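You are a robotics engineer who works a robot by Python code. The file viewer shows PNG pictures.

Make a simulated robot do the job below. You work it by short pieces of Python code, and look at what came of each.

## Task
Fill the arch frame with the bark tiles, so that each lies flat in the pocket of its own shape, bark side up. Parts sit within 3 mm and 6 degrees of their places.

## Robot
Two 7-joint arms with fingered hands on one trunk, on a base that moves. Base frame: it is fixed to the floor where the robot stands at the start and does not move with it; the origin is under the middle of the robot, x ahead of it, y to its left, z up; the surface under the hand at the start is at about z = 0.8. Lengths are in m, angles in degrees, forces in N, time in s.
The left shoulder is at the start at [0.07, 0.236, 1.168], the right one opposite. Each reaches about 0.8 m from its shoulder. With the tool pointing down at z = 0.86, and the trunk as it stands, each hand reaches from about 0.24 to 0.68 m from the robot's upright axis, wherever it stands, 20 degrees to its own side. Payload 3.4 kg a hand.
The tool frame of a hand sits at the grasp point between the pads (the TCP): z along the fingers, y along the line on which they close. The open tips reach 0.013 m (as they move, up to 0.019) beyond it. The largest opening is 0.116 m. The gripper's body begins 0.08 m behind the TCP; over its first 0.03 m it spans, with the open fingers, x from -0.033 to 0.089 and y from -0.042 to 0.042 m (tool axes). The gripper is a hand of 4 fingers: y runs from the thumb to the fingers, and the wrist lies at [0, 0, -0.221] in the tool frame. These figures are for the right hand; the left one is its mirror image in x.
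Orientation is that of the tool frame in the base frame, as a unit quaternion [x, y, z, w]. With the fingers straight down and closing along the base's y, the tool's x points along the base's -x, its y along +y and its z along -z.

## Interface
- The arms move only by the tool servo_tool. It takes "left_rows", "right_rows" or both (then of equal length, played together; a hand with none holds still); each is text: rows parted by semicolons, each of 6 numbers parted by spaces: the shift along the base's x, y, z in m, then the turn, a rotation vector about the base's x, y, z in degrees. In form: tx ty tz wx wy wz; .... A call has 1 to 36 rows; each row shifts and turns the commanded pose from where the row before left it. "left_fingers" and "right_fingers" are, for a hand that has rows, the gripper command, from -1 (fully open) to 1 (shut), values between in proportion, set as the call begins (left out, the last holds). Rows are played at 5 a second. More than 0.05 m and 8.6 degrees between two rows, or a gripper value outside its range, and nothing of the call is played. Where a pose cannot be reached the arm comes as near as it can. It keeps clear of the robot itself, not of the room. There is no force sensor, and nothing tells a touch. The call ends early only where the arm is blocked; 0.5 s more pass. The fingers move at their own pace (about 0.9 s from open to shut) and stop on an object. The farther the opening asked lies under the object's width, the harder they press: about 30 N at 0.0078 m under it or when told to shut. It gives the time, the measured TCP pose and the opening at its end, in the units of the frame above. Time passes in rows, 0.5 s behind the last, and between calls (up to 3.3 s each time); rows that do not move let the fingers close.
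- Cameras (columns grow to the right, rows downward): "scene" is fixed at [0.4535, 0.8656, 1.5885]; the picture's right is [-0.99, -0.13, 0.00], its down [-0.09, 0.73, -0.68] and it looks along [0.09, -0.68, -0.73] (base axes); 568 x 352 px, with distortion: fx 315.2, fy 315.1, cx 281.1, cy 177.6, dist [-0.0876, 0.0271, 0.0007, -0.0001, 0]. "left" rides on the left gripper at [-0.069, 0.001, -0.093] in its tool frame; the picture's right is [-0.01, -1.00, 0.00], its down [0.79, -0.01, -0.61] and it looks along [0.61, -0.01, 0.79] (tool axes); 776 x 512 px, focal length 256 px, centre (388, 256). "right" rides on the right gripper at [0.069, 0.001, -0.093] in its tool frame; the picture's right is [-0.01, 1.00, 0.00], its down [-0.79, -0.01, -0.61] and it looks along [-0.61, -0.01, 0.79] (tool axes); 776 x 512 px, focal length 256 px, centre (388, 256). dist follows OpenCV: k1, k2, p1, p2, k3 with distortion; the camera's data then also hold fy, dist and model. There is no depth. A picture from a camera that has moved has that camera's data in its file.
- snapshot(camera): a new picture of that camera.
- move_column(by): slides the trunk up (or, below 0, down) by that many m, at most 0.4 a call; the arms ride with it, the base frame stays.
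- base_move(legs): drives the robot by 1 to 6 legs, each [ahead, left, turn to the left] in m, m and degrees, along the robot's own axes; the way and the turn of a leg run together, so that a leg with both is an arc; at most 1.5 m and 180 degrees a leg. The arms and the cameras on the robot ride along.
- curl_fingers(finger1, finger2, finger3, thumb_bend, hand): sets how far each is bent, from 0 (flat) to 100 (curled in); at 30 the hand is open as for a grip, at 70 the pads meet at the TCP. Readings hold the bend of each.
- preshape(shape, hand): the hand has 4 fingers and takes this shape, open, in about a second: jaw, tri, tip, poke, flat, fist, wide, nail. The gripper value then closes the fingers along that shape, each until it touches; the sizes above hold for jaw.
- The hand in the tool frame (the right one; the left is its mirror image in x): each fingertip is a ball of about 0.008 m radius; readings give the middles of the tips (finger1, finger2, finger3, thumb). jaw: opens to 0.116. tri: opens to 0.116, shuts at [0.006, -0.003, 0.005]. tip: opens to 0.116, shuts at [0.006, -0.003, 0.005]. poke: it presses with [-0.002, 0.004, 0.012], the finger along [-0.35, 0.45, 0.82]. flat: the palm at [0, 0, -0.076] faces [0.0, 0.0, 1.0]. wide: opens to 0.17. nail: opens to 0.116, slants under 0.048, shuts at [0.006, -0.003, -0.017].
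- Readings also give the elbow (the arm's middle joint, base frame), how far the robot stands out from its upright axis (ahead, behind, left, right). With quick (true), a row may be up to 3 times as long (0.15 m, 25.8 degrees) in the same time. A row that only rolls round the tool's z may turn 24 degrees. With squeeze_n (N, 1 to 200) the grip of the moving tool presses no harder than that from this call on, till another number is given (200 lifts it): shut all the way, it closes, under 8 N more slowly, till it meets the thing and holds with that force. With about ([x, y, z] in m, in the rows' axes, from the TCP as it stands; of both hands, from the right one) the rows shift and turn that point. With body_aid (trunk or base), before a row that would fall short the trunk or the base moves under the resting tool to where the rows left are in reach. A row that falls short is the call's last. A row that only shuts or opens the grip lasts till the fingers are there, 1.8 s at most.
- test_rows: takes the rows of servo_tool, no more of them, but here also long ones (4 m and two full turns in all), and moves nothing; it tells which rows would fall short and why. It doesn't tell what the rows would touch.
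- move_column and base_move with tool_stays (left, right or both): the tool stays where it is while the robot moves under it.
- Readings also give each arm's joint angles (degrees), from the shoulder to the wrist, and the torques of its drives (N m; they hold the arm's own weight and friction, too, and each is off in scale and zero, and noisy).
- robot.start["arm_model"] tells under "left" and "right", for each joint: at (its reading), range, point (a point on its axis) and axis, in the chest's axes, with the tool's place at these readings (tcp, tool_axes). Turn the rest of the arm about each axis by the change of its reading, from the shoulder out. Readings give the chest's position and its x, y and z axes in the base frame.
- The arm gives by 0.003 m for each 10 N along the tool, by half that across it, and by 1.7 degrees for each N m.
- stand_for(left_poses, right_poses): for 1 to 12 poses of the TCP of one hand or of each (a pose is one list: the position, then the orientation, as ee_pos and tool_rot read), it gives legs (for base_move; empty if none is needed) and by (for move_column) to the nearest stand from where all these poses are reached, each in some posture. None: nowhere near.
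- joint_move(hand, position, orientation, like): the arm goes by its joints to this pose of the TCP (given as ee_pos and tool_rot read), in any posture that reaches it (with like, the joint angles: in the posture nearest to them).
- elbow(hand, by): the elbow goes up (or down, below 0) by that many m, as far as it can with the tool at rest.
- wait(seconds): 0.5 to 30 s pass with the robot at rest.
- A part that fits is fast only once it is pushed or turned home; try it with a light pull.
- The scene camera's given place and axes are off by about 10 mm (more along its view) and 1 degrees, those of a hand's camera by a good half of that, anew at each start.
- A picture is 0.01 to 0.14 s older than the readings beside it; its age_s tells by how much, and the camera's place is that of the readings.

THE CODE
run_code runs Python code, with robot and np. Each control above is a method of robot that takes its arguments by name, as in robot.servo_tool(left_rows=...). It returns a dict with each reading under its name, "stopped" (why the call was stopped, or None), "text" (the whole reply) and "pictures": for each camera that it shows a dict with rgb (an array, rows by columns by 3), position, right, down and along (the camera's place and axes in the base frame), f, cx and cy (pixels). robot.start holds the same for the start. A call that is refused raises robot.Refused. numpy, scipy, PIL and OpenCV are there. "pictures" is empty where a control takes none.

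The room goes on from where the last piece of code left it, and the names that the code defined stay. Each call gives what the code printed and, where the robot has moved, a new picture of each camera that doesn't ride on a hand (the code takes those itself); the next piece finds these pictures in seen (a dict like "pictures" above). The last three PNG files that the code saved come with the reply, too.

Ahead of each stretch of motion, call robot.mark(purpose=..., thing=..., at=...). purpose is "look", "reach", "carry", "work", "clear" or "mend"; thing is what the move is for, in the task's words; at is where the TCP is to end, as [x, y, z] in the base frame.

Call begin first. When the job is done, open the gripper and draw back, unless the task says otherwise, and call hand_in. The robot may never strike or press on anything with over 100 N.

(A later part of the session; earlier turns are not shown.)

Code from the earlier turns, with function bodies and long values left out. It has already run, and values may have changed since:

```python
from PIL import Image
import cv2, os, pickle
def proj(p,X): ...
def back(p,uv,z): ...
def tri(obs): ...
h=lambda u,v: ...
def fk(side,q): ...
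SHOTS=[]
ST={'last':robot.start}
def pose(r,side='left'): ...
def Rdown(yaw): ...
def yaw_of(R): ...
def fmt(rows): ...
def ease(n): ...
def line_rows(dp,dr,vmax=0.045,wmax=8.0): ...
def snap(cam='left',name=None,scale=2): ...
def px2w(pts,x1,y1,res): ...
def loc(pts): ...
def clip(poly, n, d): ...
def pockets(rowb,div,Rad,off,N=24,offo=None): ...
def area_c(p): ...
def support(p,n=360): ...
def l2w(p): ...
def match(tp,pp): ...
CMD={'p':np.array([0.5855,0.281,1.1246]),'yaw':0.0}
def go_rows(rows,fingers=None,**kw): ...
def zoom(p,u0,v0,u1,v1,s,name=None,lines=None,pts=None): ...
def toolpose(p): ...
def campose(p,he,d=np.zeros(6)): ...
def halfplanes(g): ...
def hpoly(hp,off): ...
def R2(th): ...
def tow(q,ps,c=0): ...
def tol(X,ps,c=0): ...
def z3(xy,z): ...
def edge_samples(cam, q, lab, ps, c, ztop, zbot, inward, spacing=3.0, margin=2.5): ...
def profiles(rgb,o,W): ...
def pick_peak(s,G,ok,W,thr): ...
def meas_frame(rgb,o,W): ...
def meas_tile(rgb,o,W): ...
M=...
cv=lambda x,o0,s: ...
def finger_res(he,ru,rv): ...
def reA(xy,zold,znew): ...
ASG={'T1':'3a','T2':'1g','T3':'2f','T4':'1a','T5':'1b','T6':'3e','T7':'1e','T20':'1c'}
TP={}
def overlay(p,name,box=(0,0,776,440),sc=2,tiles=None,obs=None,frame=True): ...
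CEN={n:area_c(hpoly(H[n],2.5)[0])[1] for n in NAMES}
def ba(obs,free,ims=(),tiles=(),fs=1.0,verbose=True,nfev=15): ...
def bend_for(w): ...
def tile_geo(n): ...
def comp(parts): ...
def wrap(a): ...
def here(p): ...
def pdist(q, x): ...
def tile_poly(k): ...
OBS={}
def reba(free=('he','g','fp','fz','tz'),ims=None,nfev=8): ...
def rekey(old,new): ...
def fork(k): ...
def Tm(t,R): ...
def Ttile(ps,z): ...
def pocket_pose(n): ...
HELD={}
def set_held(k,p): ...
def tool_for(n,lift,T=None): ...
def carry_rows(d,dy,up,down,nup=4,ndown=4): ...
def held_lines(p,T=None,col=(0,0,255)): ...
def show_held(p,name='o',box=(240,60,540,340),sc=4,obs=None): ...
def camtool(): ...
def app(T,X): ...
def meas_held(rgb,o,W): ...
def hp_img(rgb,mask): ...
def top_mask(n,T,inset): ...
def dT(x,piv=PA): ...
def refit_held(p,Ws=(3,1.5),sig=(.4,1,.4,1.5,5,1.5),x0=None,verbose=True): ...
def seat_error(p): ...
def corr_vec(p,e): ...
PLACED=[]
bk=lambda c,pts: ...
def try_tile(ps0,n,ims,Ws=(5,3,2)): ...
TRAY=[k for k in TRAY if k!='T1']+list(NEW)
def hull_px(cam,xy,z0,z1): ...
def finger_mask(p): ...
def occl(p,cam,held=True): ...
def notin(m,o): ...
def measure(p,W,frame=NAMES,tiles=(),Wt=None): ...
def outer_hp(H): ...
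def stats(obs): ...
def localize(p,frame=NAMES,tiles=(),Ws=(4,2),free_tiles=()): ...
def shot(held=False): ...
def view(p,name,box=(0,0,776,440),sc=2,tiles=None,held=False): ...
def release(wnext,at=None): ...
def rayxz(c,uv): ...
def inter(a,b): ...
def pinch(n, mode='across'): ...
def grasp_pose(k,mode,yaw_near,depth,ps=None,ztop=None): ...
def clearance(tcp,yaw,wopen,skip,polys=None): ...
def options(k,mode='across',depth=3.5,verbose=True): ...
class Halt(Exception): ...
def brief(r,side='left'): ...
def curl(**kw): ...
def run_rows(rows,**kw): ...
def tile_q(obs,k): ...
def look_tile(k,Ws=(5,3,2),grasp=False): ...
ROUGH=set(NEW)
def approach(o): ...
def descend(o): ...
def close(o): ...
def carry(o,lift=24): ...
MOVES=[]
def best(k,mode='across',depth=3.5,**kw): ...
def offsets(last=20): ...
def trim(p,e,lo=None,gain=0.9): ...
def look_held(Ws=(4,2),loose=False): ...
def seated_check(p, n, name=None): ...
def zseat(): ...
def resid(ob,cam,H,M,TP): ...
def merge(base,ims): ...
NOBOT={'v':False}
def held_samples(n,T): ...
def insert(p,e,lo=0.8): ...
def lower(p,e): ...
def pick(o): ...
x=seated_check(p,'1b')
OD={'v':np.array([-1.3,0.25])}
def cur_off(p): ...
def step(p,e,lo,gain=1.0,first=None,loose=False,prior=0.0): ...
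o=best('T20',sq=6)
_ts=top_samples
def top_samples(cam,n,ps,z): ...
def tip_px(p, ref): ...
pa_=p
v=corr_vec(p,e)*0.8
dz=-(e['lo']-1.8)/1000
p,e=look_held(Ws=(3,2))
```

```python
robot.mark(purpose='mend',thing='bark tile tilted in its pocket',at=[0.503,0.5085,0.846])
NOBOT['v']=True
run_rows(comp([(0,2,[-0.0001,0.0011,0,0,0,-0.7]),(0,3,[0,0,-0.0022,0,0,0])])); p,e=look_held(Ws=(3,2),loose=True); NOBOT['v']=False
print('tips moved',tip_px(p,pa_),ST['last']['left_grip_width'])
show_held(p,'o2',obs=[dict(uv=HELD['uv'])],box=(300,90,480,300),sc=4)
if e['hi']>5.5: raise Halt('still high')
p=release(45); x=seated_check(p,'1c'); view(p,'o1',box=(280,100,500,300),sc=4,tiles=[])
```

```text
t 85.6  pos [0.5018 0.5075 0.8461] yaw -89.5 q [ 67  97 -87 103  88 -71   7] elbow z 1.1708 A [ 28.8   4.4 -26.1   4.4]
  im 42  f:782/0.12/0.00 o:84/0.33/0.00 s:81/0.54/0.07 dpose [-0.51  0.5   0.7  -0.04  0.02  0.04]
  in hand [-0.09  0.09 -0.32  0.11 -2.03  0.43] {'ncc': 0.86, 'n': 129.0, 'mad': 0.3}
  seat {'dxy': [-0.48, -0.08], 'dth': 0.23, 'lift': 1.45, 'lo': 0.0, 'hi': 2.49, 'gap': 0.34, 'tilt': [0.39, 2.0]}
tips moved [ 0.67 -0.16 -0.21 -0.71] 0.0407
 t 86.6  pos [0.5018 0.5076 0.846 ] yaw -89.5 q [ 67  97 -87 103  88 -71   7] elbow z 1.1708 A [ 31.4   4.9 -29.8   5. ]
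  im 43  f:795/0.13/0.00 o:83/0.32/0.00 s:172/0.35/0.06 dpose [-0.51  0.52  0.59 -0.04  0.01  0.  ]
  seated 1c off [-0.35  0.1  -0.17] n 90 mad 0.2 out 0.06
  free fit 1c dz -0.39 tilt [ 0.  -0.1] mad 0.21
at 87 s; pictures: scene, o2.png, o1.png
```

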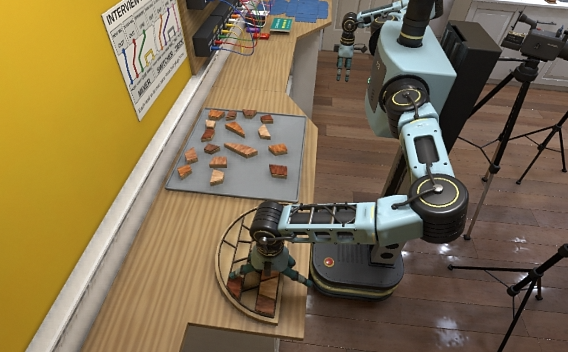

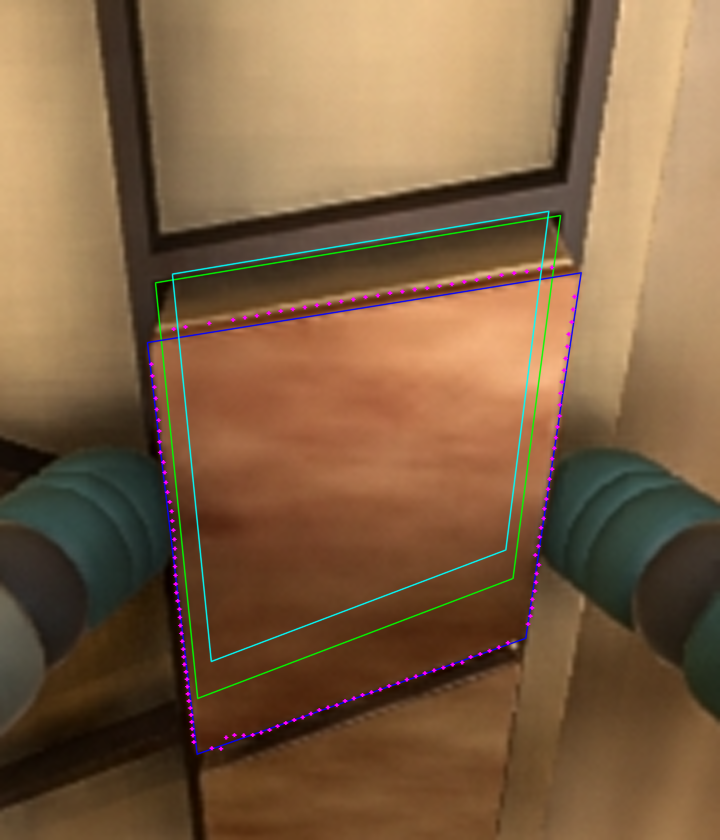

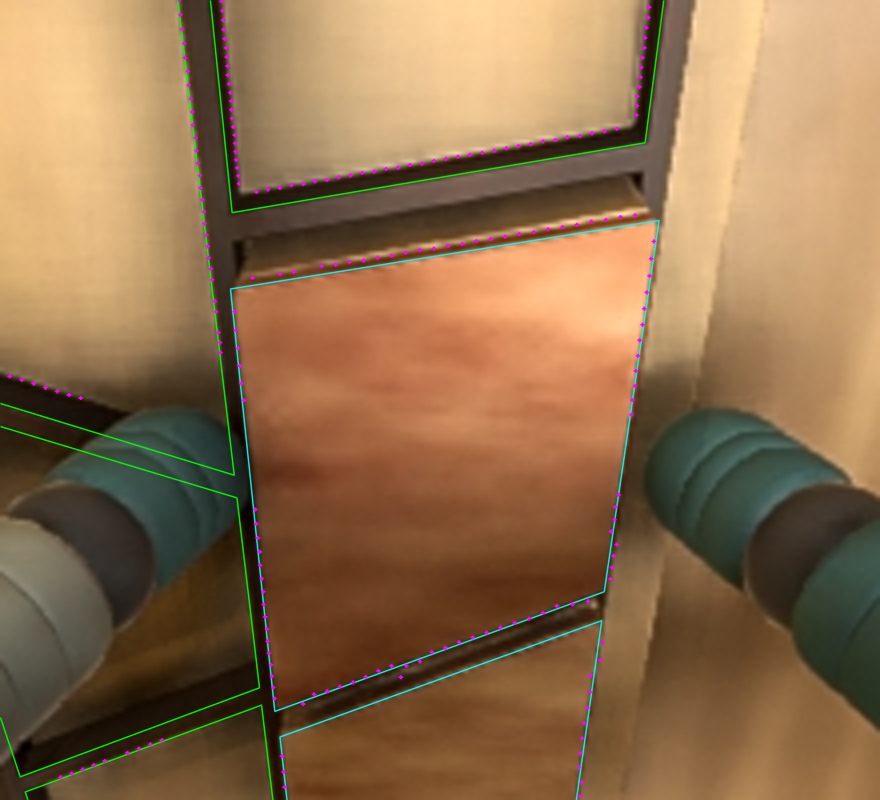

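```python
def align(p,e,los=(10.0,8.7,8.3),good=0.3):
    for i,lo in enumerate(los):
        p,e=step(p,e,min(lo,e['lo']-0.2),prior=0.7 if i==0 else 0.0,gain=1.0 if i==0 else 0.8)
        if e['gap']>=good: break
    if e['gap']<-0.15: show_held(p); raise Halt('not aligned')
    return p,e
def insert(p,e,lo=0.8):
    p,e=step(p,e,lo,gain=0.7,first=max(0.0008,(e['lo']-7.6)/1000))
    if e['hi']>4.8 or e['lift']>3.0 or HELD['q']['ncc']<0.55: show_held(p); raise Halt('not in')
    return p,e
def finish(wnext,name='o1'):
    n=HELD['n']; p=release(wnext); x=seated_check(p,n); view(p,name,box=(260,80,520,320),sc=3,tiles=[])
    if x is None or abs(x[3])>1.6 or np.abs(x[4:]).max()>2.5: raise Halt('not flat')
    return p
o=best('T6',sq=14)
p=pick(o); p,e=carry(o); p,e=align(p,e); p,e=insert(p,e); finish(52)
```

```text
plan {'k': 'T6', 'mode': 'across', 'depth': 3.5, 'yg': np.float64(-63.74896103278557), 'yp': np.float64(-89.90565481681081), 'cost': np.float64(51.976275508103626), 'ok': True, 'cl': (30.5, 'T13', 299.0, 693.0), 'w': np.float64(33.50596463715267), 'sq': 14}
 t 92.1  pos [ 0.6061 -0.0613  0.8526] yaw -63.9 q [ 74   2 -87  74  74 -88  98] elbow z 1.0957 A [ 31.4   4.9 -30.8   5.1]
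  im 44  t:665/0.14/0.02 dpose [-0.7  -0.33  0.57  0.05  0.14  0.04]
   T6 3e moved [ 0.23 -0.27 -0.07] fit 114 0.24 5
 t 93.3  pos [ 0.6059 -0.0655  0.8265] yaw -63.9 q [ 73   1 -90  71  73 -84  97] elbow z 1.0863 A [ 31.4   4.9 -30.8   5.1]
  im 45  t:731/0.15/0.01 dpose [0.26 0.2  0.2  0.04 0.13 0.05]
   T6 3e moved [-0.01 -0.03 -0.03] fit 122 0.22 5
  grasp error (tool axes) [ 1.73  1.28 -0.47] -0.09
 t 94.4  pos [ 0.6058 -0.0656  0.8264] yaw -63.9 q [ 72   1 -90  71  73 -84  97] elbow z 1.0863 A [ 23.8   7.2 -21.9   4. ]
  im 46  t:709/0.16/0.01 dpose [0.22 0.14 0.05 0.03 0.11 0.05]
   T6 3e moved [-0.63  0.11  0.04] fit 94 0.33 5
  squeeze 3.81 pinch below top 4.3
 t 98.5  pos [0.5867 0.3555 0.8695] yaw -90.0 q [ 74  74 -85 106  83 -81  33] elbow z 1.1402 A [ 23.8   7.2 -21.    4.3]
  im 47  f:656/0.11/0.00 o:197/0.09/0.00 s:26/0.17/0.08 dpose [-0.48 -0.18  0.59  0.04  0.06 -0.02]
  in hand [-0.19  0.56 -0.04  0.75 -0.32 -0.04] edges [(0, 112, np.float64(0.46)), (1, 27, np.float64(0.13)), (2, 30, np.float64(0.21))] ncc 0.75
  seat {'dxy': [-0.58, 2.52], 'dth': -0.09, 'lift': 25.04, 'lo': 24.58, 'hi': 25.53, 'gap': -1.09, 'tilt': [0.99, 0.36]}
 t 99.4  pos [0.586  0.3532 0.855 ] yaw -90.0 q [ 73  73 -86 105  82 -79  33] elbow z 1.138 A [ 23.8   7.2 -21.    4.3]
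  im 48  f:673/0.12/0.00 o:194/0.10/0.00 s:20/0.28/0.00 dpose [ 0.75 -0.59  0.    0.07  0.08  0.05]
  in hand [-0.17  0.58  0.01  0.84 -0.43 -0.08] edges [(0, 103, np.float64(0.34)), (1, 27, np.float64(0.09)), (2, 31, np.float64(0.2))] ncc 0.76
  seat {'dxy': [0.62, 0.54], 'dth': -0.06, 'lift': 10.36, 'lo': 9.82, 'hi': 10.95, 'gap': 0.08, 'tilt': [1.08, 0.48]}
  asked [-0.4 -1.5] -14.58 got [  1.21  -1.97 -14.63] off [-1.05  1.24  1.54] tq [8.11, 3.0, 6.07, 0.6]
 t 100.2  pos [0.5858 0.3518 0.8534] yaw -90.0 q [ 72  73 -86 106  81 -79  33] elbow z 1.1396 A [ 23.8   7.2 -21.    4.3]
  im 49  f:666/0.11/0.00 o:193/0.09/0.00 s:20/0.23/0.10 dpose [-0.43  0.14  0.17  0.02  0.1  -0.02]
  in hand [-0.19  0.58 -0.03  0.83 -0.39 -0.06] edges [(0, 102, np.float64(0.36)), (1, 25, np.float64(0.1)), (2, 31, np.float64(0.17))] ncc 0.76
  seat {'dxy': [-0.57, -0.06], 'dth': -0.1, 'lift': 9.08, 'lo': 8.58, 'hi': 9.63, 'gap': 0.25, 'tilt': [1.03, 0.43]}
  asked [-0.51 -0.43] -1.12 got [-1.2  -0.59 -1.32] off [-1.75  1.08  1.35] tq [8.11, 2.91, 6.05, 0.42]
 t 100.6  pos [0.5856 0.3516 0.8529] yaw -90.0 q [ 72  73 -86 106  81 -79  33] elbow z 1.1357 A [ 23.8   7.2 -21.    4.3]
  im 50  f:662/0.13/0.00 o:190/0.09/0.00 s:20/0.33/0.05 dpose [-0.48  0.13  0.2   0.06  0.06 -0.01]
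  in hand [-0.2   0.59 -0.06  0.78 -0.4  -0.04] edges [(0, 104, np.float64(0.4)), (1, 24, np.float64(0.09)), (2, 31, np.float64(0.15))] ncc 0.76
  seat {'dxy': [-0.81, -0.29], 'dth': -0.1, 'lift': 8.64, 'lo': 8.15, 'hi': 9.18, 'gap': 0.01, 'tilt': [0.99, 0.44]}
  asked [0.43 0.05] -0.28 got [-0.26 -0.22 -0.47] off [-2.44  0.81  1.16] tq [7.93, 2.07, 6.1, 0.29]
 t 102.0  pos [0.5867 0.3523 0.8472] yaw -90.0 q [ 72  73 -86 105  81 -78  33] elbow z 1.1376 A [ 23.8   7.2 -22.9   6. ]
  im 51  f:657/0.12/0.00 o:202/0.09/0.00 s:16/0.42/0.06 dpose [-0.28 -0.02 -0.22  0.07  0.03  0.04]
  in hand [-0.22 -0.23  0.55 -1.68 -1.37 -0.15] edges [(0, 113, np.float64(0.48)), (1, 27, np.float64(0.22))] ncc 0.76
  seat {'dxy': [-0.19, -0.62], 'dth': -0.03, 'lift': 1.77, 'lo': 0.34, 'hi': 2.63, 'gap': 0.51, 'tilt': [-1.62, 1.52]}
  asked [0.54 0.21] -7.35 got [ 0.75 -0.02 -6.22] off [-2.23  0.58  2.29] tq [6.62, 3.42, 4.84, -0.02]
 t 103.4  pos [0.5849 0.3531 0.8458] yaw -90.0 q [ 72  73 -86 105  81 -78  33] elbow z 1.1358 A [ 34.6   5.3 -33.4   5.4]
  im 52  f:693/0.13/0.00 o:212/0.09/0.00 s:116/0.28/0.04 dpose [ 1.03 -0.37  0.18  0.11  0.07 -0.02]
  seated 3e off [-0.6  -0.52 -0.08] n 100 mad 0.27 out 0.05
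  free fit 3e dz 0.13 tilt [-0.2 -0.2] mad 0.11
at 103 s; pictures: scene, o1.png
```

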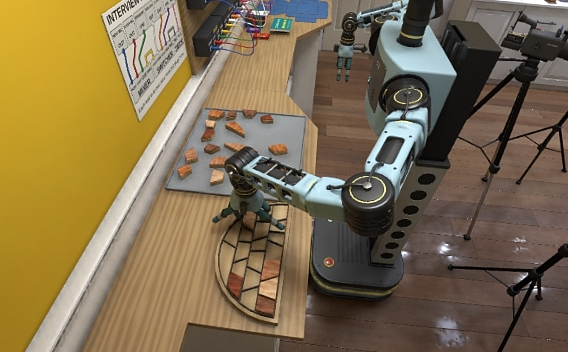

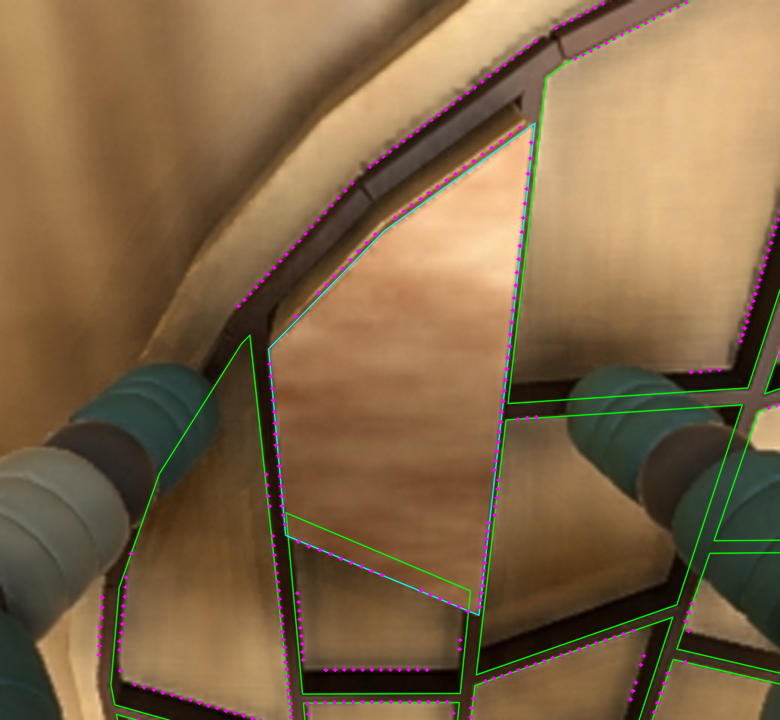

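```python
def align(p,e,los=(10.0,8.7,8.2),good=(0.25,0.0,0)):
    for i,lo in enumerate(los):
        p,e=step(p,e,min(lo,e['lo']-0.2),prior=0.6 if i==0 else 0.0,gain=1.0 if i==0 else 0.85)
        if e['gap']>=good[i]: break
    if e['gap']<-0.2: show_held(p); raise Halt('not aligned')
    return p,e
def ball_drop():
    # lowest fingertip above the tile's underside, mm
    tp=np.array(ST['last']['left_fingertips']); return (app(HELD['T'],np.array([0,0,-M['tz'][1]/1000]))[2]-tp[[0,3],2].max())*1000-8
def insert(p,e):
    lo=max(1.0,M['fz'][1]+0.5-ball_drop()-(e['lift']-e['lo']))
    p,e=step(p,e,lo,gain=0.7,first=max(0.0008,(e['lo']-7.6)/1000))
    if e['hi']>5.2 or e['lift']>lo+2.2 or HELD['q']['ncc']<0.55: show_held(p); raise Halt('not in')
    return p,e
def cycle(k,wnext,name='o1',mode='across',sq=10,depth=2.6):
    global o,p,e
    o=best(k,mode,depth,sq=sq); p=pick(o); p,e=carry(o); p,e=align(p,e); p,e=insert(p,e); return finish(wnext,name)
cycle('T7',53,'o1')
```

```text
plan {'k': 'T7', 'mode': 'across', 'depth': 2.6, 'yg': np.float64(-62.96732936299399), 'yp': np.float64(-89.90565481681081), 'cost': np.float64(53.65292950606489), 'ok': True, 'cl': (30.4, 'T8', 377.0, 693.0), 'w': np.float64(41.476165755891934), 'sq': 10}
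 t 107.8  pos [ 0.608  -0.1493  0.8527] yaw -62.7 q [ 75 -20 -87  45  74 -86  93] elbow z 1.1025 A [ 34.9   4.7 -34.9   4.6]
  im 53  t:526/0.22/0.00 dpose [-0.23  0.8  -0.74  0.09  0.18 -0.  ]
   T7 1e moved [0.05 0.18 0.02] fit 96 0.24 4
 t 109.3  pos [ 0.6082 -0.1498  0.8288] yaw -62.7 q [ 73 -21 -88  42  73 -84  92] elbow z 1.0948 A [ 34.9   4.7 -34.9   4.6]
  im 54  t:550/0.23/0.01 dpose [-0.21  1.05  0.21  0.02  0.29 -0.01]
   T7 1e moved [-0.07 -0.22  0.07] fit 104 0.32 4
  grasp error (tool axes) [ 0.57 -0.45  1.78] -0.14
Traceback (most recent call last):
  File "code52", line 19, in <module>
    cycle('T7',53,'o1')
    ~~~~~^^^^^^^^^^^^^^
  File "code52", line 18, in cycle
    o=best(k,mode,depth,sq=sq); p=pick(o); p,e=carry(o); p,e=align(p,e); p,e=insert(p,e); return finish(wnext,name)
                                  ~~~~^^^
  File "code45", line 27, in pick
    approach(o); descend(o); return close(o)
                 ~~~~~~~^^^
  File "code37", line 42, in descend
    if abs(e[0])>2.6 or abs(e[1])>3 or abs(e[2])>1.6: raise Halt('grasp off')
                                                      ^^^^^^^^^^^^^^^^^^^^^^^
Halt: grasp off
at 109 s; pictures: scene
```

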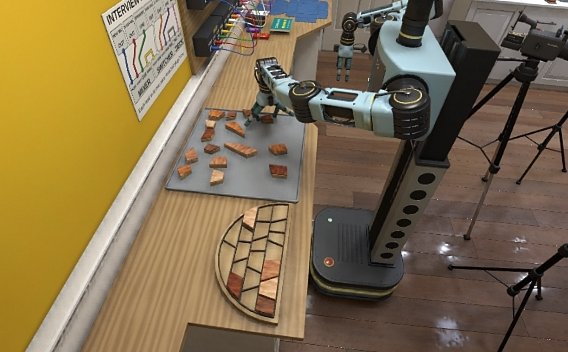

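```python
p=close(o); view(p,'o2',box=(280,110,500,330),sc=4,tiles=[o['k']]); print(ST['last']['left_fingertips'])
```

```text
t 110.4  pos [ 0.608  -0.1502  0.8287] yaw -62.7 q [ 73 -21 -88  42  73 -84  92] elbow z 1.0953 A [ 29.1   5.7 -24.7   3.8]
  im 55  t:521/0.23/0.00 dpose [-0.3   1.15  0.04  0.03  0.27 -0.  ]
   T7 1e moved [ 1.19  0.96 -0.24] fit 80 0.2 4
  squeeze 3.68 pinch below top 1.23
[[-0.0189, 0.0291, 0.0057], [0.0181, 0.093, -0.0109], [0.0192, -0.0949, -0.014], [-0.0195, -0.0247, 0.0038]]
at 110 s; pictures: scene, o2.png
```

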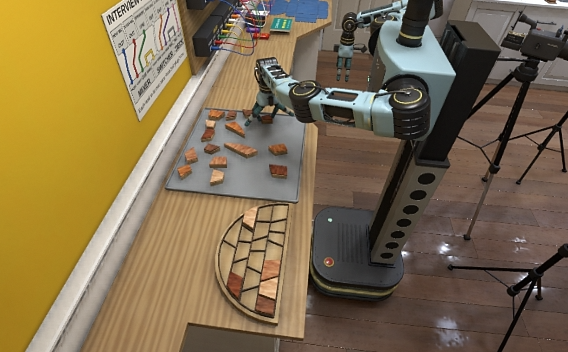

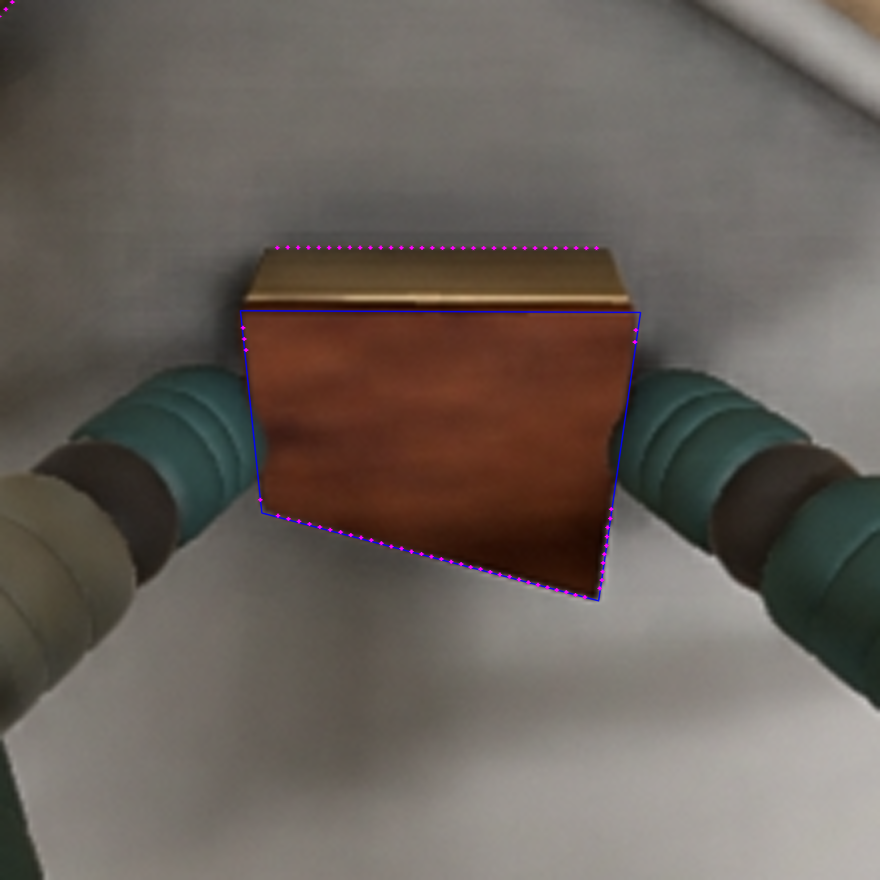

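```python
p,e=carry(o); p,e=align(p,e); p,e=insert(p,e); finish(53,'o1')
```

```text
t 115.1  pos [0.5024 0.4037 0.8707] yaw -89.9 q [ 68  95 -83 120  84 -76  27] elbow z 1.1689 A [ 29.1   5.7 -24.8   4. ]
  im 56  f:678/0.14/0.00 o:114/0.17/0.00 s:171/0.52/0.09 dpose [-0.36  0.05  0.92  0.09 -0.02 -0.03]
  in hand [-0.06  0.76  0.15  0.87  0.42  0.16] edges [(0, 70, np.float64(0.3)), (1, 31, np.float64(0.18)), (2, 31, np.float64(0.31))] ncc 0.85
  seat {'dxy': [0.33, -0.06], 'dth': -0.57, 'lift': 24.8, 'lo': 24.55, 'hi': 25.04, 'gap': 0.46, 'tilt': [0.61, -0.09]}
 t 117.0  pos [0.5023 0.404  0.8561] yaw -89.5 q [ 66  94 -84 120  82 -74  28] elbow z 1.1651 A [ 29.1   5.7 -24.8   4. ]
  im 57  f:704/0.14/0.00 o:141/0.14/0.00 s:195/0.66/0.08 dpose [ 0.04  0.14  0.22 -0.04 -0.   -0.01]
  in hand [-0.18  0.83 -0.1   1.07  0.23  0.09] edges [(0, 67, np.float64(0.29)), (1, 31, np.float64(0.13)), (2, 31, np.float64(0.25))] ncc 0.86
  seat {'dxy': [0.36, 0.0], 'dth': 0.01, 'lift': 9.64, 'lo': 9.3, 'hi': 9.94, 'gap': 0.53, 'tilt': [0.84, 0.08]}
  asked [-0.6   0.04] -14.55 got [ -0.14   0.22 -15.41] off [-0.97  0.41  0.67] tq [4.36, 3.47, 5.59, 0.11]
 t 118.1  pos [0.5016 0.4045 0.8491] yaw -89.5 q [ 65  93 -84 119  82 -73  28] elbow z 1.1636 A [ 29.1   5.7 -24.8   4. ]
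  im 58  f:718/0.17/0.00 o:154/0.15/0.00 s:194/0.83/0.08 dpose [ 0.27 -0.03 -0.35 -0.01  0.03 -0.03]
  in hand [0.03 0.85 0.3  0.01 0.54 0.59] edges [(0, 62, np.float64(0.4)), (1, 31, np.float64(0.19))] ncc 0.87
  seat {'dxy': [0.47, 0.52], 'dth': -0.51, 'lift': 1.22, 'lo': 1.08, 'hi': 1.35, 'gap': 0.02, 'tilt': [-0.22, -0.23]}
  asked [-0.25 -0.  ] -8.3 got [-0.24  0.22 -8.02] off [-0.95  0.63  0.96] tq [4.25, 3.95, 5.61, 0.45]
 t 119.1  pos [0.5016 0.4043 0.849 ] yaw -89.5 q [ 65  93 -84 119  82 -73  28] elbow z 1.1648 A [ 36.5   5.4 -35.8   5.5]
  im 59  f:715/0.15/0.00 o:157/0.15/0.00 s:283/0.60/0.11 dpose [ 0.24 -0.06 -0.37 -0.02  0.03 -0.02]
  seated 1e off [-0.32  0.44 -0.09] n 81 mad 0.31 out 0.21
  free fit 1e dz 1.07 tilt [-0.9  0.7] mad 0.16
at 119 s; pictures: scene, o1.png
```

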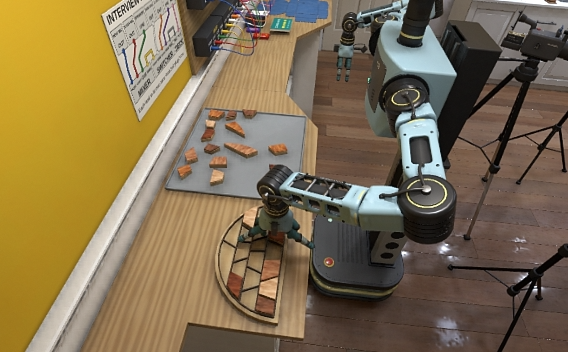

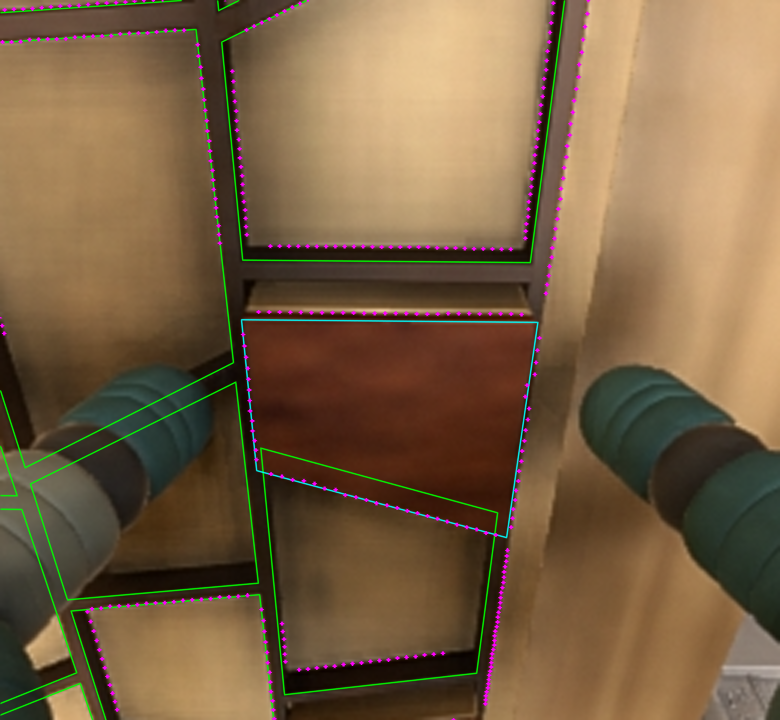

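```python
def per_tile(p):
    print({o['n']:(len(o['r']),float(np.median(o['r'][~o['top']]).round(2)) if (~o['top']).any() else None,float(np.median(o['r'][o['top']]).round(2)) if o['top'].any() else None) for o in p['obs'] if o['kind']=='s'})
per_tile(SHOTS[57]); per_tile(SHOTS[59])
def refresh(ims,free=('fp',)):
    for i in ims: SHOTS[i]['obs']=[o for o in measure(SHOTS[i],2.0)]
    obs=sum([SHOTS[i]['obs'] for i in ims],[]); ba(obs,list(free),ims,sorted({o['k'] for o in obs if o['kind']=='s'}),fs=0.5,verbose=False,nfev=6)
    print(stats(obs),'fp',M['fp'].round(2),{n:(TP['S'+n]-pocket_pose(n)).round(2).tolist() for n in PLACED})
refresh([23,32,43,52,56,57,59],free=())
per_tile(SHOTS[57]); view(SHOTS[57],'o2',tiles=[])
```

```text
{'3a': (9, -0.34, -0.22), '1a': (5, -0.01, None), '1b': (19, 0.06, None), '1c': (37, 0.34, 0.09), '3e': (125, 0.02, 0.59)}
{'3a': (7, None, -0.2), '1a': (5, -0.01, None), '1b': (20, 0.06, None), '1c': (36, 0.29, 0.05), '3e': (134, -0.05, 0.75), '1e': (81, 0.29, 0.09)}
 f:4615/0.12/0.00 o:818/0.14/0.00 s:1360/0.25/0.06 fp [480.2  434.34   0.09] {'3a': [-0.49, -0.64, -0.01], '1a': [-0.41, 0.3, -0.02], '1b': [-0.51, -0.33, 0.15], '1c': [-0.41, 0.13, -0.05], '3e': [-0.83, -0.23, 0.07], '1e': [-0.33, 0.41, -0.06]}
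{'3a': (9, -0.28, -0.23), '1a': (5, 0.0, None), '1b': (18, 0.05, None), '1c': (36, 0.26, 0.31), '3e': (125, 0.08, 0.11)}
at 119 s; pictures: o2.png
```

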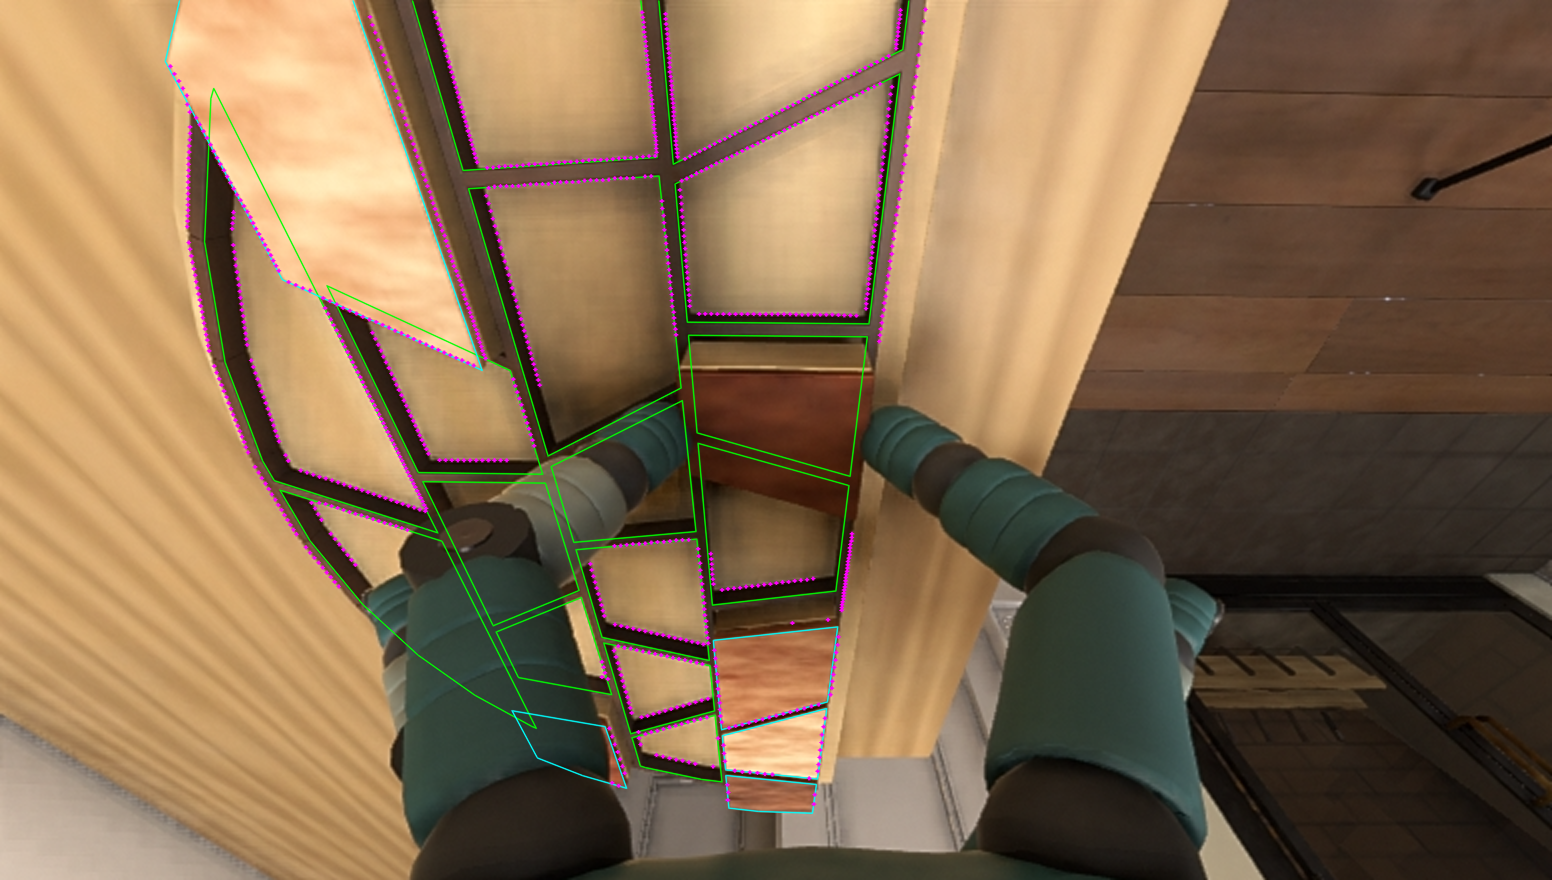

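```python
cycle('T2',63,'o1'); options('T3','along',2.6)
```

```text
plan {'k': 'T2', 'mode': 'across', 'depth': 2.6, 'yg': np.float64(-181.7987750694075), 'yp': np.float64(-89.90565481681081), 'cost': np.float64(184.57341469484476), 'ok': True, 'cl': (44.0, 'T3', 56.0, 583.0), 'w': np.float64(41.476165755891934), 'sq': 10}
 t 123.9  pos [0.5492 0.1173 0.8539] yaw 178.5 q [ 73  42 -89 114  74 -86 -19] elbow z 1.1073 A [ 36.5   5.4 -35.8   5.5]
  im 60  f:142/0.15/0.01 o:96/0.13/0.01 s:36/0.23/0.08 t:319/0.13/0.00 dpose [ 0.09  0.14  0.04  0.03 -0.07  0.08]
   T2 1g moved [ 0.12 -0.16 -0.2 ] fit 113 0.19 5
 t 125.1  pos [0.5514 0.1185 0.8277] yaw 177.9 q [ 71  41 -91 112  71 -83 -20] elbow z 1.0981 A [ 36.5   5.4 -35.8   5.5]
  im 61  f:42/0.29/0.02 o:45/0.17/0.00 s:10/0.57/0.20 t:302/0.12/0.00 dpose [-0.81 -0.38  0.56  0.01  0.01  0.04]
   T2 1g moved [0.09 0.25 0.03] fit 110 0.25 5
  grasp error (tool axes) [-0.37 -0.1   0.7 ] 0.01
 t 126.4  pos [0.5513 0.1185 0.8278] yaw 177.9 q [ 71  41 -91 112  71 -83 -20] elbow z 1.0981 A [ 28.    5.  -25.7   4.6]
  im 62  f:43/0.28/0.02 o:51/0.15/0.00 s:12/0.69/0.25 t:275/0.10/0.00 dpose [-0.77 -0.36  0.49  0.   -0.    0.05]
   T2 1g moved [ 0.   -0.85 -0.  ] fit 88 0.18 5
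  squeeze 3.78 pinch below top 1.83
 t 130.7  pos [0.5013 0.3197 0.8694] yaw -90.3 q [ 67  85 -82 128  79 -80  44] elbow z 1.1537 A [ 29.1   4.4 -24.3   4.5]
  im 63  f:221/0.12/0.01 o:104/0.10/0.00 s:89/0.29/0.19 dpose [-0.86 -0.18  0.68  0.08  0.02  0.  ]
  in hand [-0.15  0.77 -0.14  0.08  0.01  0.06] edges [(0, 108, np.float64(0.29)), (1, 29, np.float64(0.11)), (2, 29, np.float64(0.15))] ncc 0.79
  seat {'dxy': [-1.73, 2.15], 'dth': -0.43, 'lift': 22.99, 'lo': 22.81, 'hi': 23.2, 'gap': -1.85, 'tilt': [-0.13, -0.25]}
 t 131.6  pos [0.5023 0.3166 0.856 ] yaw -89.8 q [ 66  84 -83 127  77 -78  45] elbow z 1.1509 A [ 29.1   4.4 -24.3   4.5]
  im 64  f:221/0.14/0.01 o:110/0.08/0.01 s:66/0.37/0.15 dpose [-0.1   0.04  0.06  0.09  0.02  0.01]
  in hand [-0.17  0.78 -0.18  0.04 -0.09  0.08] edges [(0, 111, np.float64(0.29)), (1, 29, np.float64(0.1)), (2, 29, np.float64(0.13))] ncc 0.8
  seat {'dxy': [0.22, -0.52], 'dth': 0.01, 'lift': 9.56, 'lo': 9.46, 'hi': 9.69, 'gap': 0.33, 'tilt': [-0.08, -0.15]}
  asked [ 0.55 -1.16] -12.81 got [  1.8   -2.64 -13.47] off [-1.76  0.46  0.14] tq [5.47, 2.81, 5.21, 0.57]
 t 132.7  pos [0.5021 0.3165 0.8498] yaw -89.8 q [ 65  84 -84 127  76 -77  45] elbow z 1.1466 A [ 29.1   4.4 -24.3   4.5]
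  im 65  f:205/0.13/0.01 o:109/0.08/0.01 s:62/0.33/0.08 dpose [-0.12  0.25  0.68  0.08  0.    0.02]
  in hand [-0.52  1.05 -0.01  0.83  6.87 -0.66] edges [(0, 111, np.float64(0.39))] ncc 0.8
  seat {'dxy': [-0.02, 1.52], 'dth': 0.75, 'lift': 3.11, 'lo': -0.31, 'hi': 7.47, 'gap': -0.69, 'tilt': [0.77, -7.07]}
  asked [-0.15  0.37] -8.46 got [-0.28  0.24 -6.24] off [-1.89  0.33  2.36] tq [4.98, 3.47, 4.82, 0.07]
Traceback (most recent call last):
  File "code56", line 2, in <module>
    cycle('T2',63,'o1'); options('T3','along',2.6)
    ~~~~~^^^^^^^^^^^^^^
  File "code52", line 18, in cycle
    o=best(k,mode,depth,sq=sq); p=pick(o); p,e=carry(o); p,e=align(p,e); p,e=insert(p,e); return finish(wnext,name)
                                                                             ~~~~~~^^^^^
  File "code52", line 14, in insert
    if e['hi']>5.2 or e['lift']>lo+2.2 or HELD['q']['ncc']<0.55: show_held(p); raise Halt('not in')
                                                                               ^^^^^^^^^^^^^^^^^^^^
Halt: not in
at 133 s; pictures: scene, o.png
```

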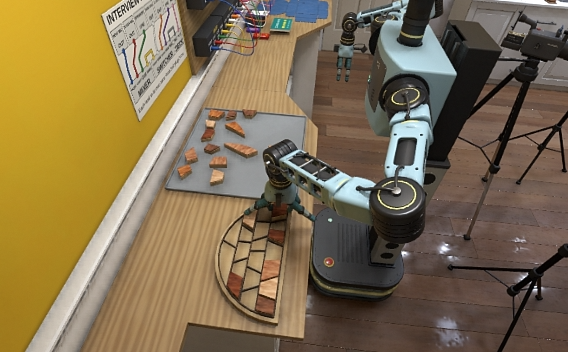

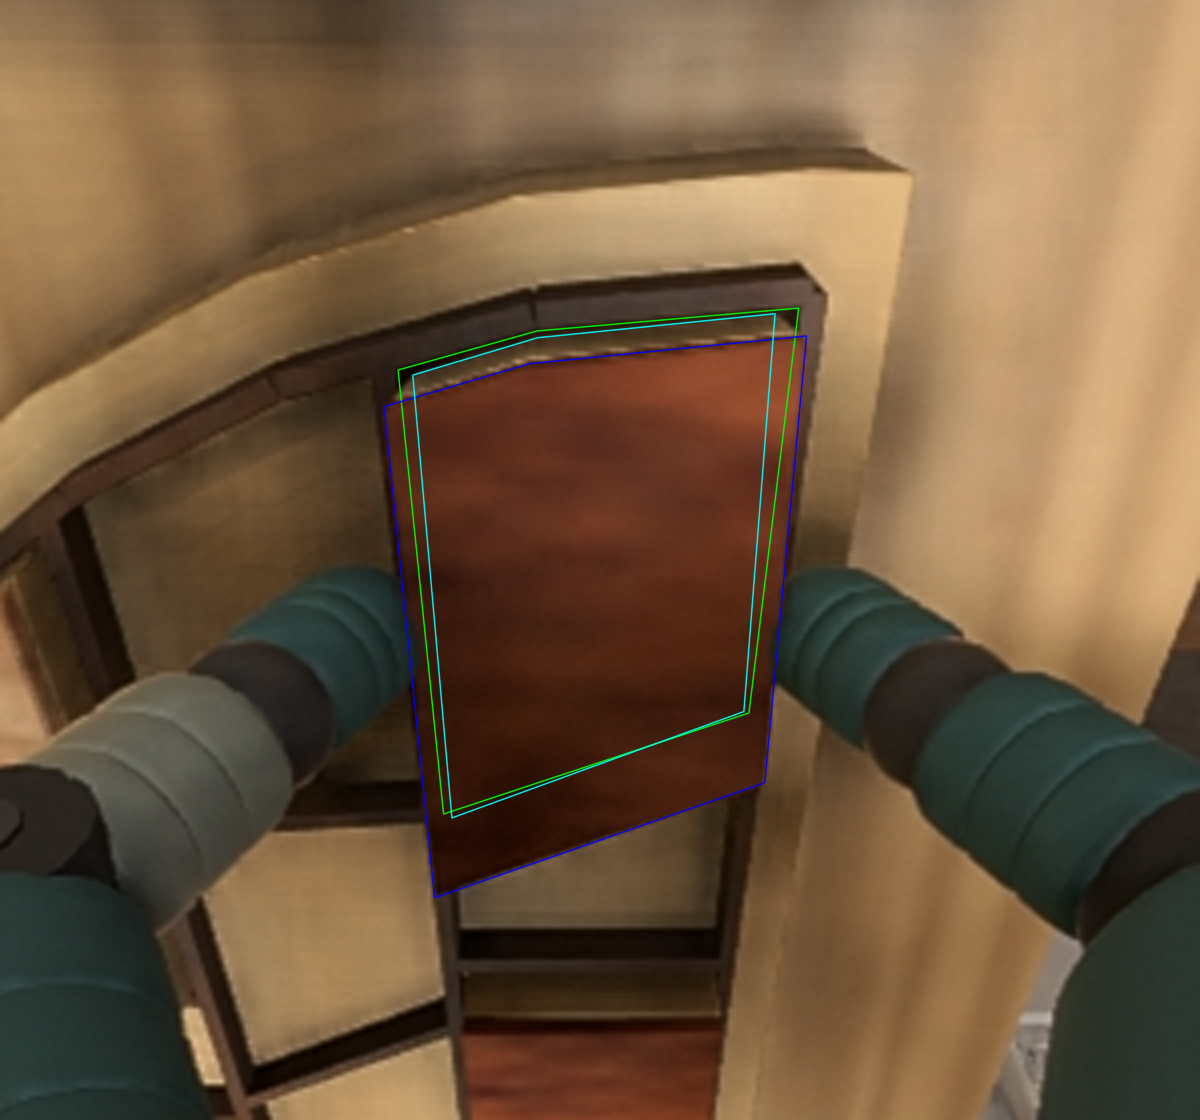

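```python
def unjam(p,e,gain=1.0):
    t,R=here(p); robot.mark(purpose='mend',thing='bark tile caught on a pocket wall',at=list(map(float,t-[0,0,0.002])))
    v=corr_vec(p,e)*gain; load=max(0,((t-CMD['p'])[2]*1000-0.7))/1000; Z=np.array([0,0,1.,0,0,0])
    dn=(e['lift']-1.0)/1000
    NOBOT['v']=True; r=run_rows([v*0.5+Z*load,v*0.5,-Z*dn*0.5,-Z*dn*0.5]); p,e=look_held(Ws=(3,2),loose=True); NOBOT['v']=False
    t1=here(p)[0]; print('  asked',(v*1000)[:2].round(2),'got',((t1-t)*1000).round(2),'off',((t1-CMD['p'])*1000).round(2),r['left_joint torques'][:4]); return p,e
p=SHOTS[-1]; e=p['e']
p,e=unjam(p,e,0.95); show_held(p,'o2',obs=[dict(uv=HELD['uv'])],box=(300,90,480,300),sc=4)
if e['hi']<5.2: finish(63,'o1')
```

```text
t 133.9  pos [0.5029 0.3154 0.8469] yaw -90.3 q [ 65  83 -84 126  76 -77  45] elbow z 1.1433 A [ 29.1   4.4 -24.3   4.5]
  im 66  f:214/0.13/0.01 o:116/0.08/0.01 s:53/0.33/0.06 dpose [-0.15  1.33  0.19  0.03  0.02  0.04]
  in hand [-0.16  0.99  0.05  0.55  0.92 -0.21] {'ncc': 0.82, 'n': 120.0, 'mad': 0.24}
  seat {'dxy': [0.45, -0.28], 'dth': -0.15, 'lift': 0.2, 'lo': -0.46, 'hi': 0.81, 'gap': 0.34, 'tilt': [0.53, -1.17]}
  asked [ 0.25 -1.42] got [ 0.64 -0.31 -2.85] off [-1.5   1.43 -0.05] [5.5, 3.07, 5.34, 0.62]
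 t 134.8  pos [0.5029 0.3153 0.847 ] yaw -90.3 q [ 65  83 -84 126  76 -77  45] elbow z 1.1433 A [ 39.3   5.3 -40.3   4.7]
  im 67  f:238/0.13/0.01 o:111/0.09/0.01 s:158/0.29/0.17 dpose [-0.1   1.33  0.12  0.04  0.02  0.03]
  seated 1g off [-0.07 -0.82 -0.16] n 109 mad 0.26 out 0.22
  free fit 1g dz 1.1 tilt [-1.5 -0.8] mad 0.18
at 135 s; pictures: scene, o2.png, o1.png
```

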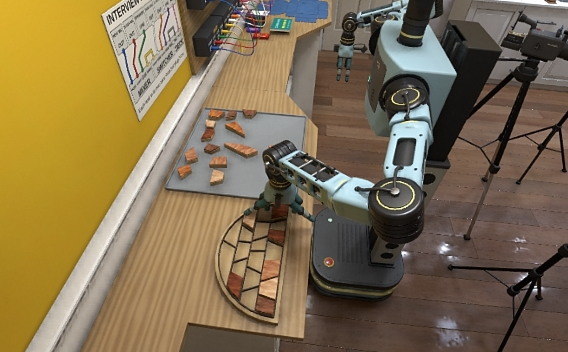

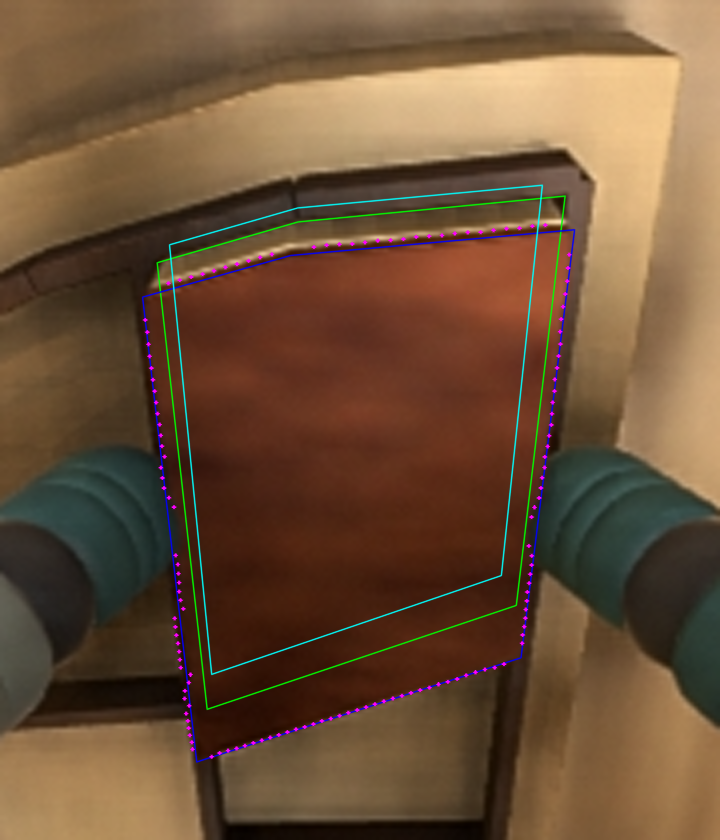

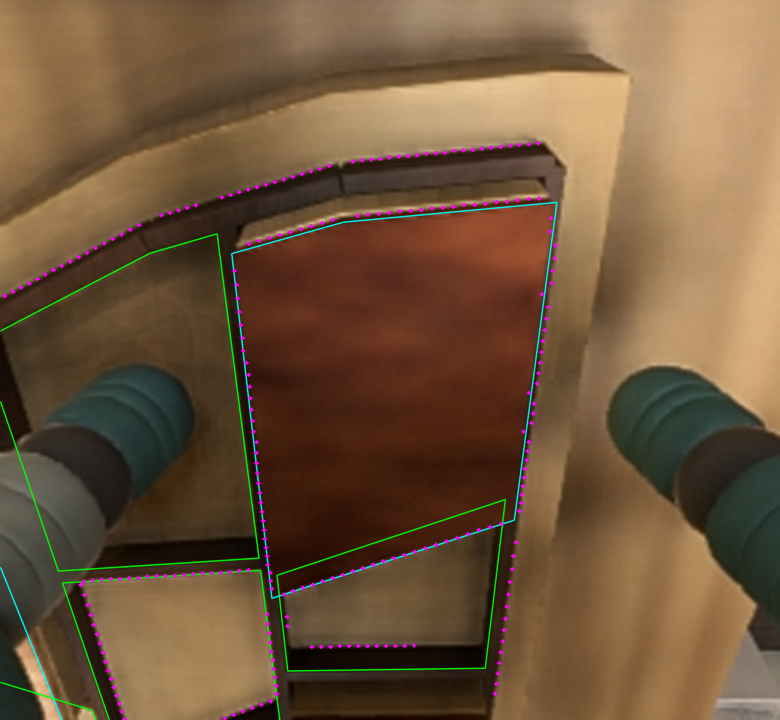

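```python
def placed_polys():
    H=halfplanes(M['g']); return {n:tow(hpoly(H[n],2.3)[0],TP['S'+n],CEN[n])*1000 for n in PLACED}
def look_tile(k,Ws=(5,3,2),grasp=False):
    p=shot(); old=TP[k].copy(); fork(k)
    near=[t for t in TRAY if np.linalg.norm(TP[t][:2]-old[:2])<260]
    obs=localize(p,frame=[],tiles=near,Ws=Ws,free_tiles=[k]+[t for t in near if t in ROUGH]); OBS[p['id']]=obs
    q=tile_q(obs,k); print('  ',k,ASG[k],'moved',(TP[k]-old).round(2),'fit',q[0],round(q[1],2),q[2])
    if q[0]<45 or q[1]>0.42 or q[2]<3: view(p,'o'); raise Halt('tile not found well')
    return p
for oo in options('T3','along',2.6):
    tp,yp,w=grasp_pose('T3','along',oo['yp'],2.6,pocket_pose('2f'),zseat()); print(tp,yp,clearance(tp,yp,w,None,placed_polys()),clearance(tp,yp,w+12,None,placed_polys()))
for n in ('2a','2b','2c','2d','2e','2f'): print(n,pinch(n,'along'))
for n in ('4a','4b'): print(n,pinch(n,'across'))
for k in TRAY: print(k,ASG[k],TP[k].round(1))
Image.fromarray(snap('scene')['rgb'][90:340,150:330]).resize((720,1000),Image.BICUBIC).save('z1.png')
```

```text
T3 2f pick -53 place -165 w 51.6 cost 150 clear (30.5, 'T14', 173.0, 606.0) OK
  T3 2f pick -233 place -345 w 51.6 cost 255 clear (30.9, 'T14', 246.0, 653.0) left hand would fall short: row 5, 6 (row 5: joint 7 at its end (1 is at the shoulder); short by 0.068 m and 25.0 degrees; another
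[0.56635468 0.31397195 0.84583515] -165.4081218629944 (9.5, '1g', -95.0, 620.0) (12.0, '1g', -95.0, 620.0)
[0.52906731 0.30478163 0.84583515] -345.4081218629944 (9.7, '1g', -21.0, 565.0) (12.3, '1g', -21.0, 567.0)
2a (array([-131.29881215,   67.92851851]), np.float64(0.04696251133831438), np.float64(44.33154674101364))
2b (array([-80.64628874,  66.03729135]), np.float64(2.9627227529448774), np.float64(47.06553694418011))
2c (array([-26.64691875,  67.64583748]), np.float64(-6.4812442489836375), np.float64(51.097436926476206))
2d (array([19.21800137, 66.70789901]), np.float64(17.444172566223642), np.float64(33.322933365103005))
2e (array([70.5506295 , 66.83908372]), np.float64(15.971575524062144), np.float64(50.768304331362515))
2f (array([125.07517861,  67.30507994]), np.float64(14.49753295381643), np.float64(51.59851545523891))
4a (array([-36.9044191, 145.357404 ]), np.float64(97.5), np.float64(34.60399146869717))
4b (array([ 49.89258068, 143.64748008]), np.float64(82.5), np.float64(31.154633914989788))
T3 2f [545.4   8.  112.8]
T8 2a [ 692.9 -194.6   91.5]
T9 3b [ 761.7 -171.   177.1]
T10 1d [ 823.9 -166.6  262.3]
T11 2d [830.8 -99.7  86.5]
T12 3c [817.1 -38.4 354.5]
T13 4b [723.1 -89.9 240.1]
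T14 4a [673.6  30.1 242.9]
T15 3d [785.6  39.1 254.5]
T16 2e [847.1  87.2 210.1]
T17 1f [845.2 162.7 214.9]
T18 2c [738.2 103.5 278.1]
T19 2b [728.5 172.5   3.6]
at 135 s; pictures: scene, z1.png
```

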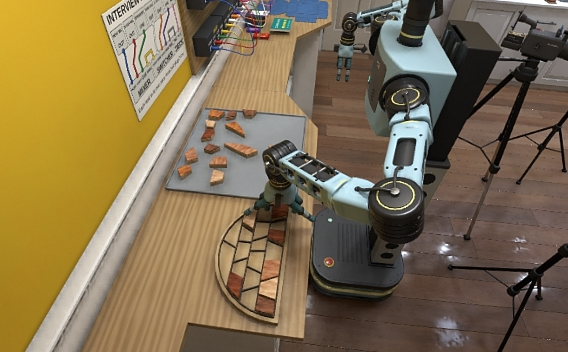

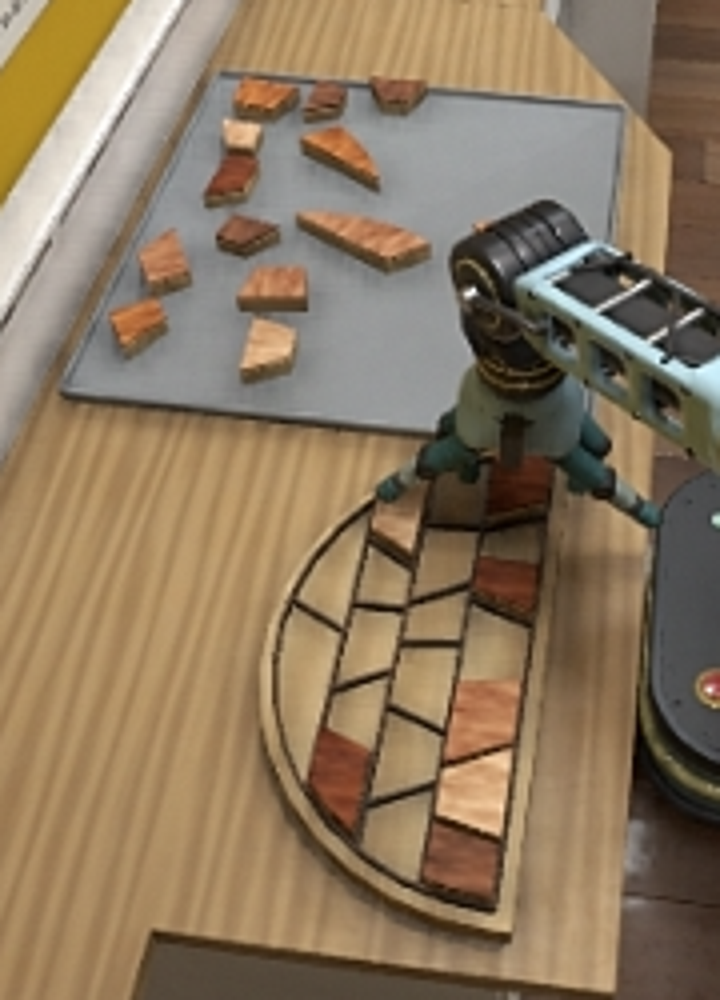

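```python
o=best('T3','along',2.8,sq=9); p=pick(o); view(p,'o2',box=(280,110,500,330),sc=4,tiles=[o['k']])
```

```text
plan {'k': 'T3', 'mode': 'along', 'depth': 2.8, 'yg': np.float64(-52.653427637467146), 'yp': np.float64(-165.4081218629944), 'cost': np.float64(150.40981709066722), 'ok': True, 'cl': (30.5, 'T14', 173.0, 606.0), 'w': np.float64(51.59851545523891), 'sq': 9}
Traceback (most recent call last):
  File "code37", line 29, in approach
    k=o['k']; tg,yg,w=grasp_pose(k,o['mode'],o['yg'],o['depth']); t,R=here(SHOTS[-1])
                                                                      ~~~~^^^^^^^^^^^
  File "code23", line 8, in here
    c=campose(p,M['he'],DP.get(p['id'],np.zeros(6))); return c['tcp'],c['R']
  File "code15", line 9, in campose
    if 'T' not in p: p['T']=toolpose(p)
                            ~~~~~~~~^^^
  File "code15", line 6, in toolpose
    R=Rot.from_quat([R1.as_quat(),p['R'].as_quat()]).mean()
                                  ~^^^^^
KeyError: 'R'
at 135 s; pictures: scene
```

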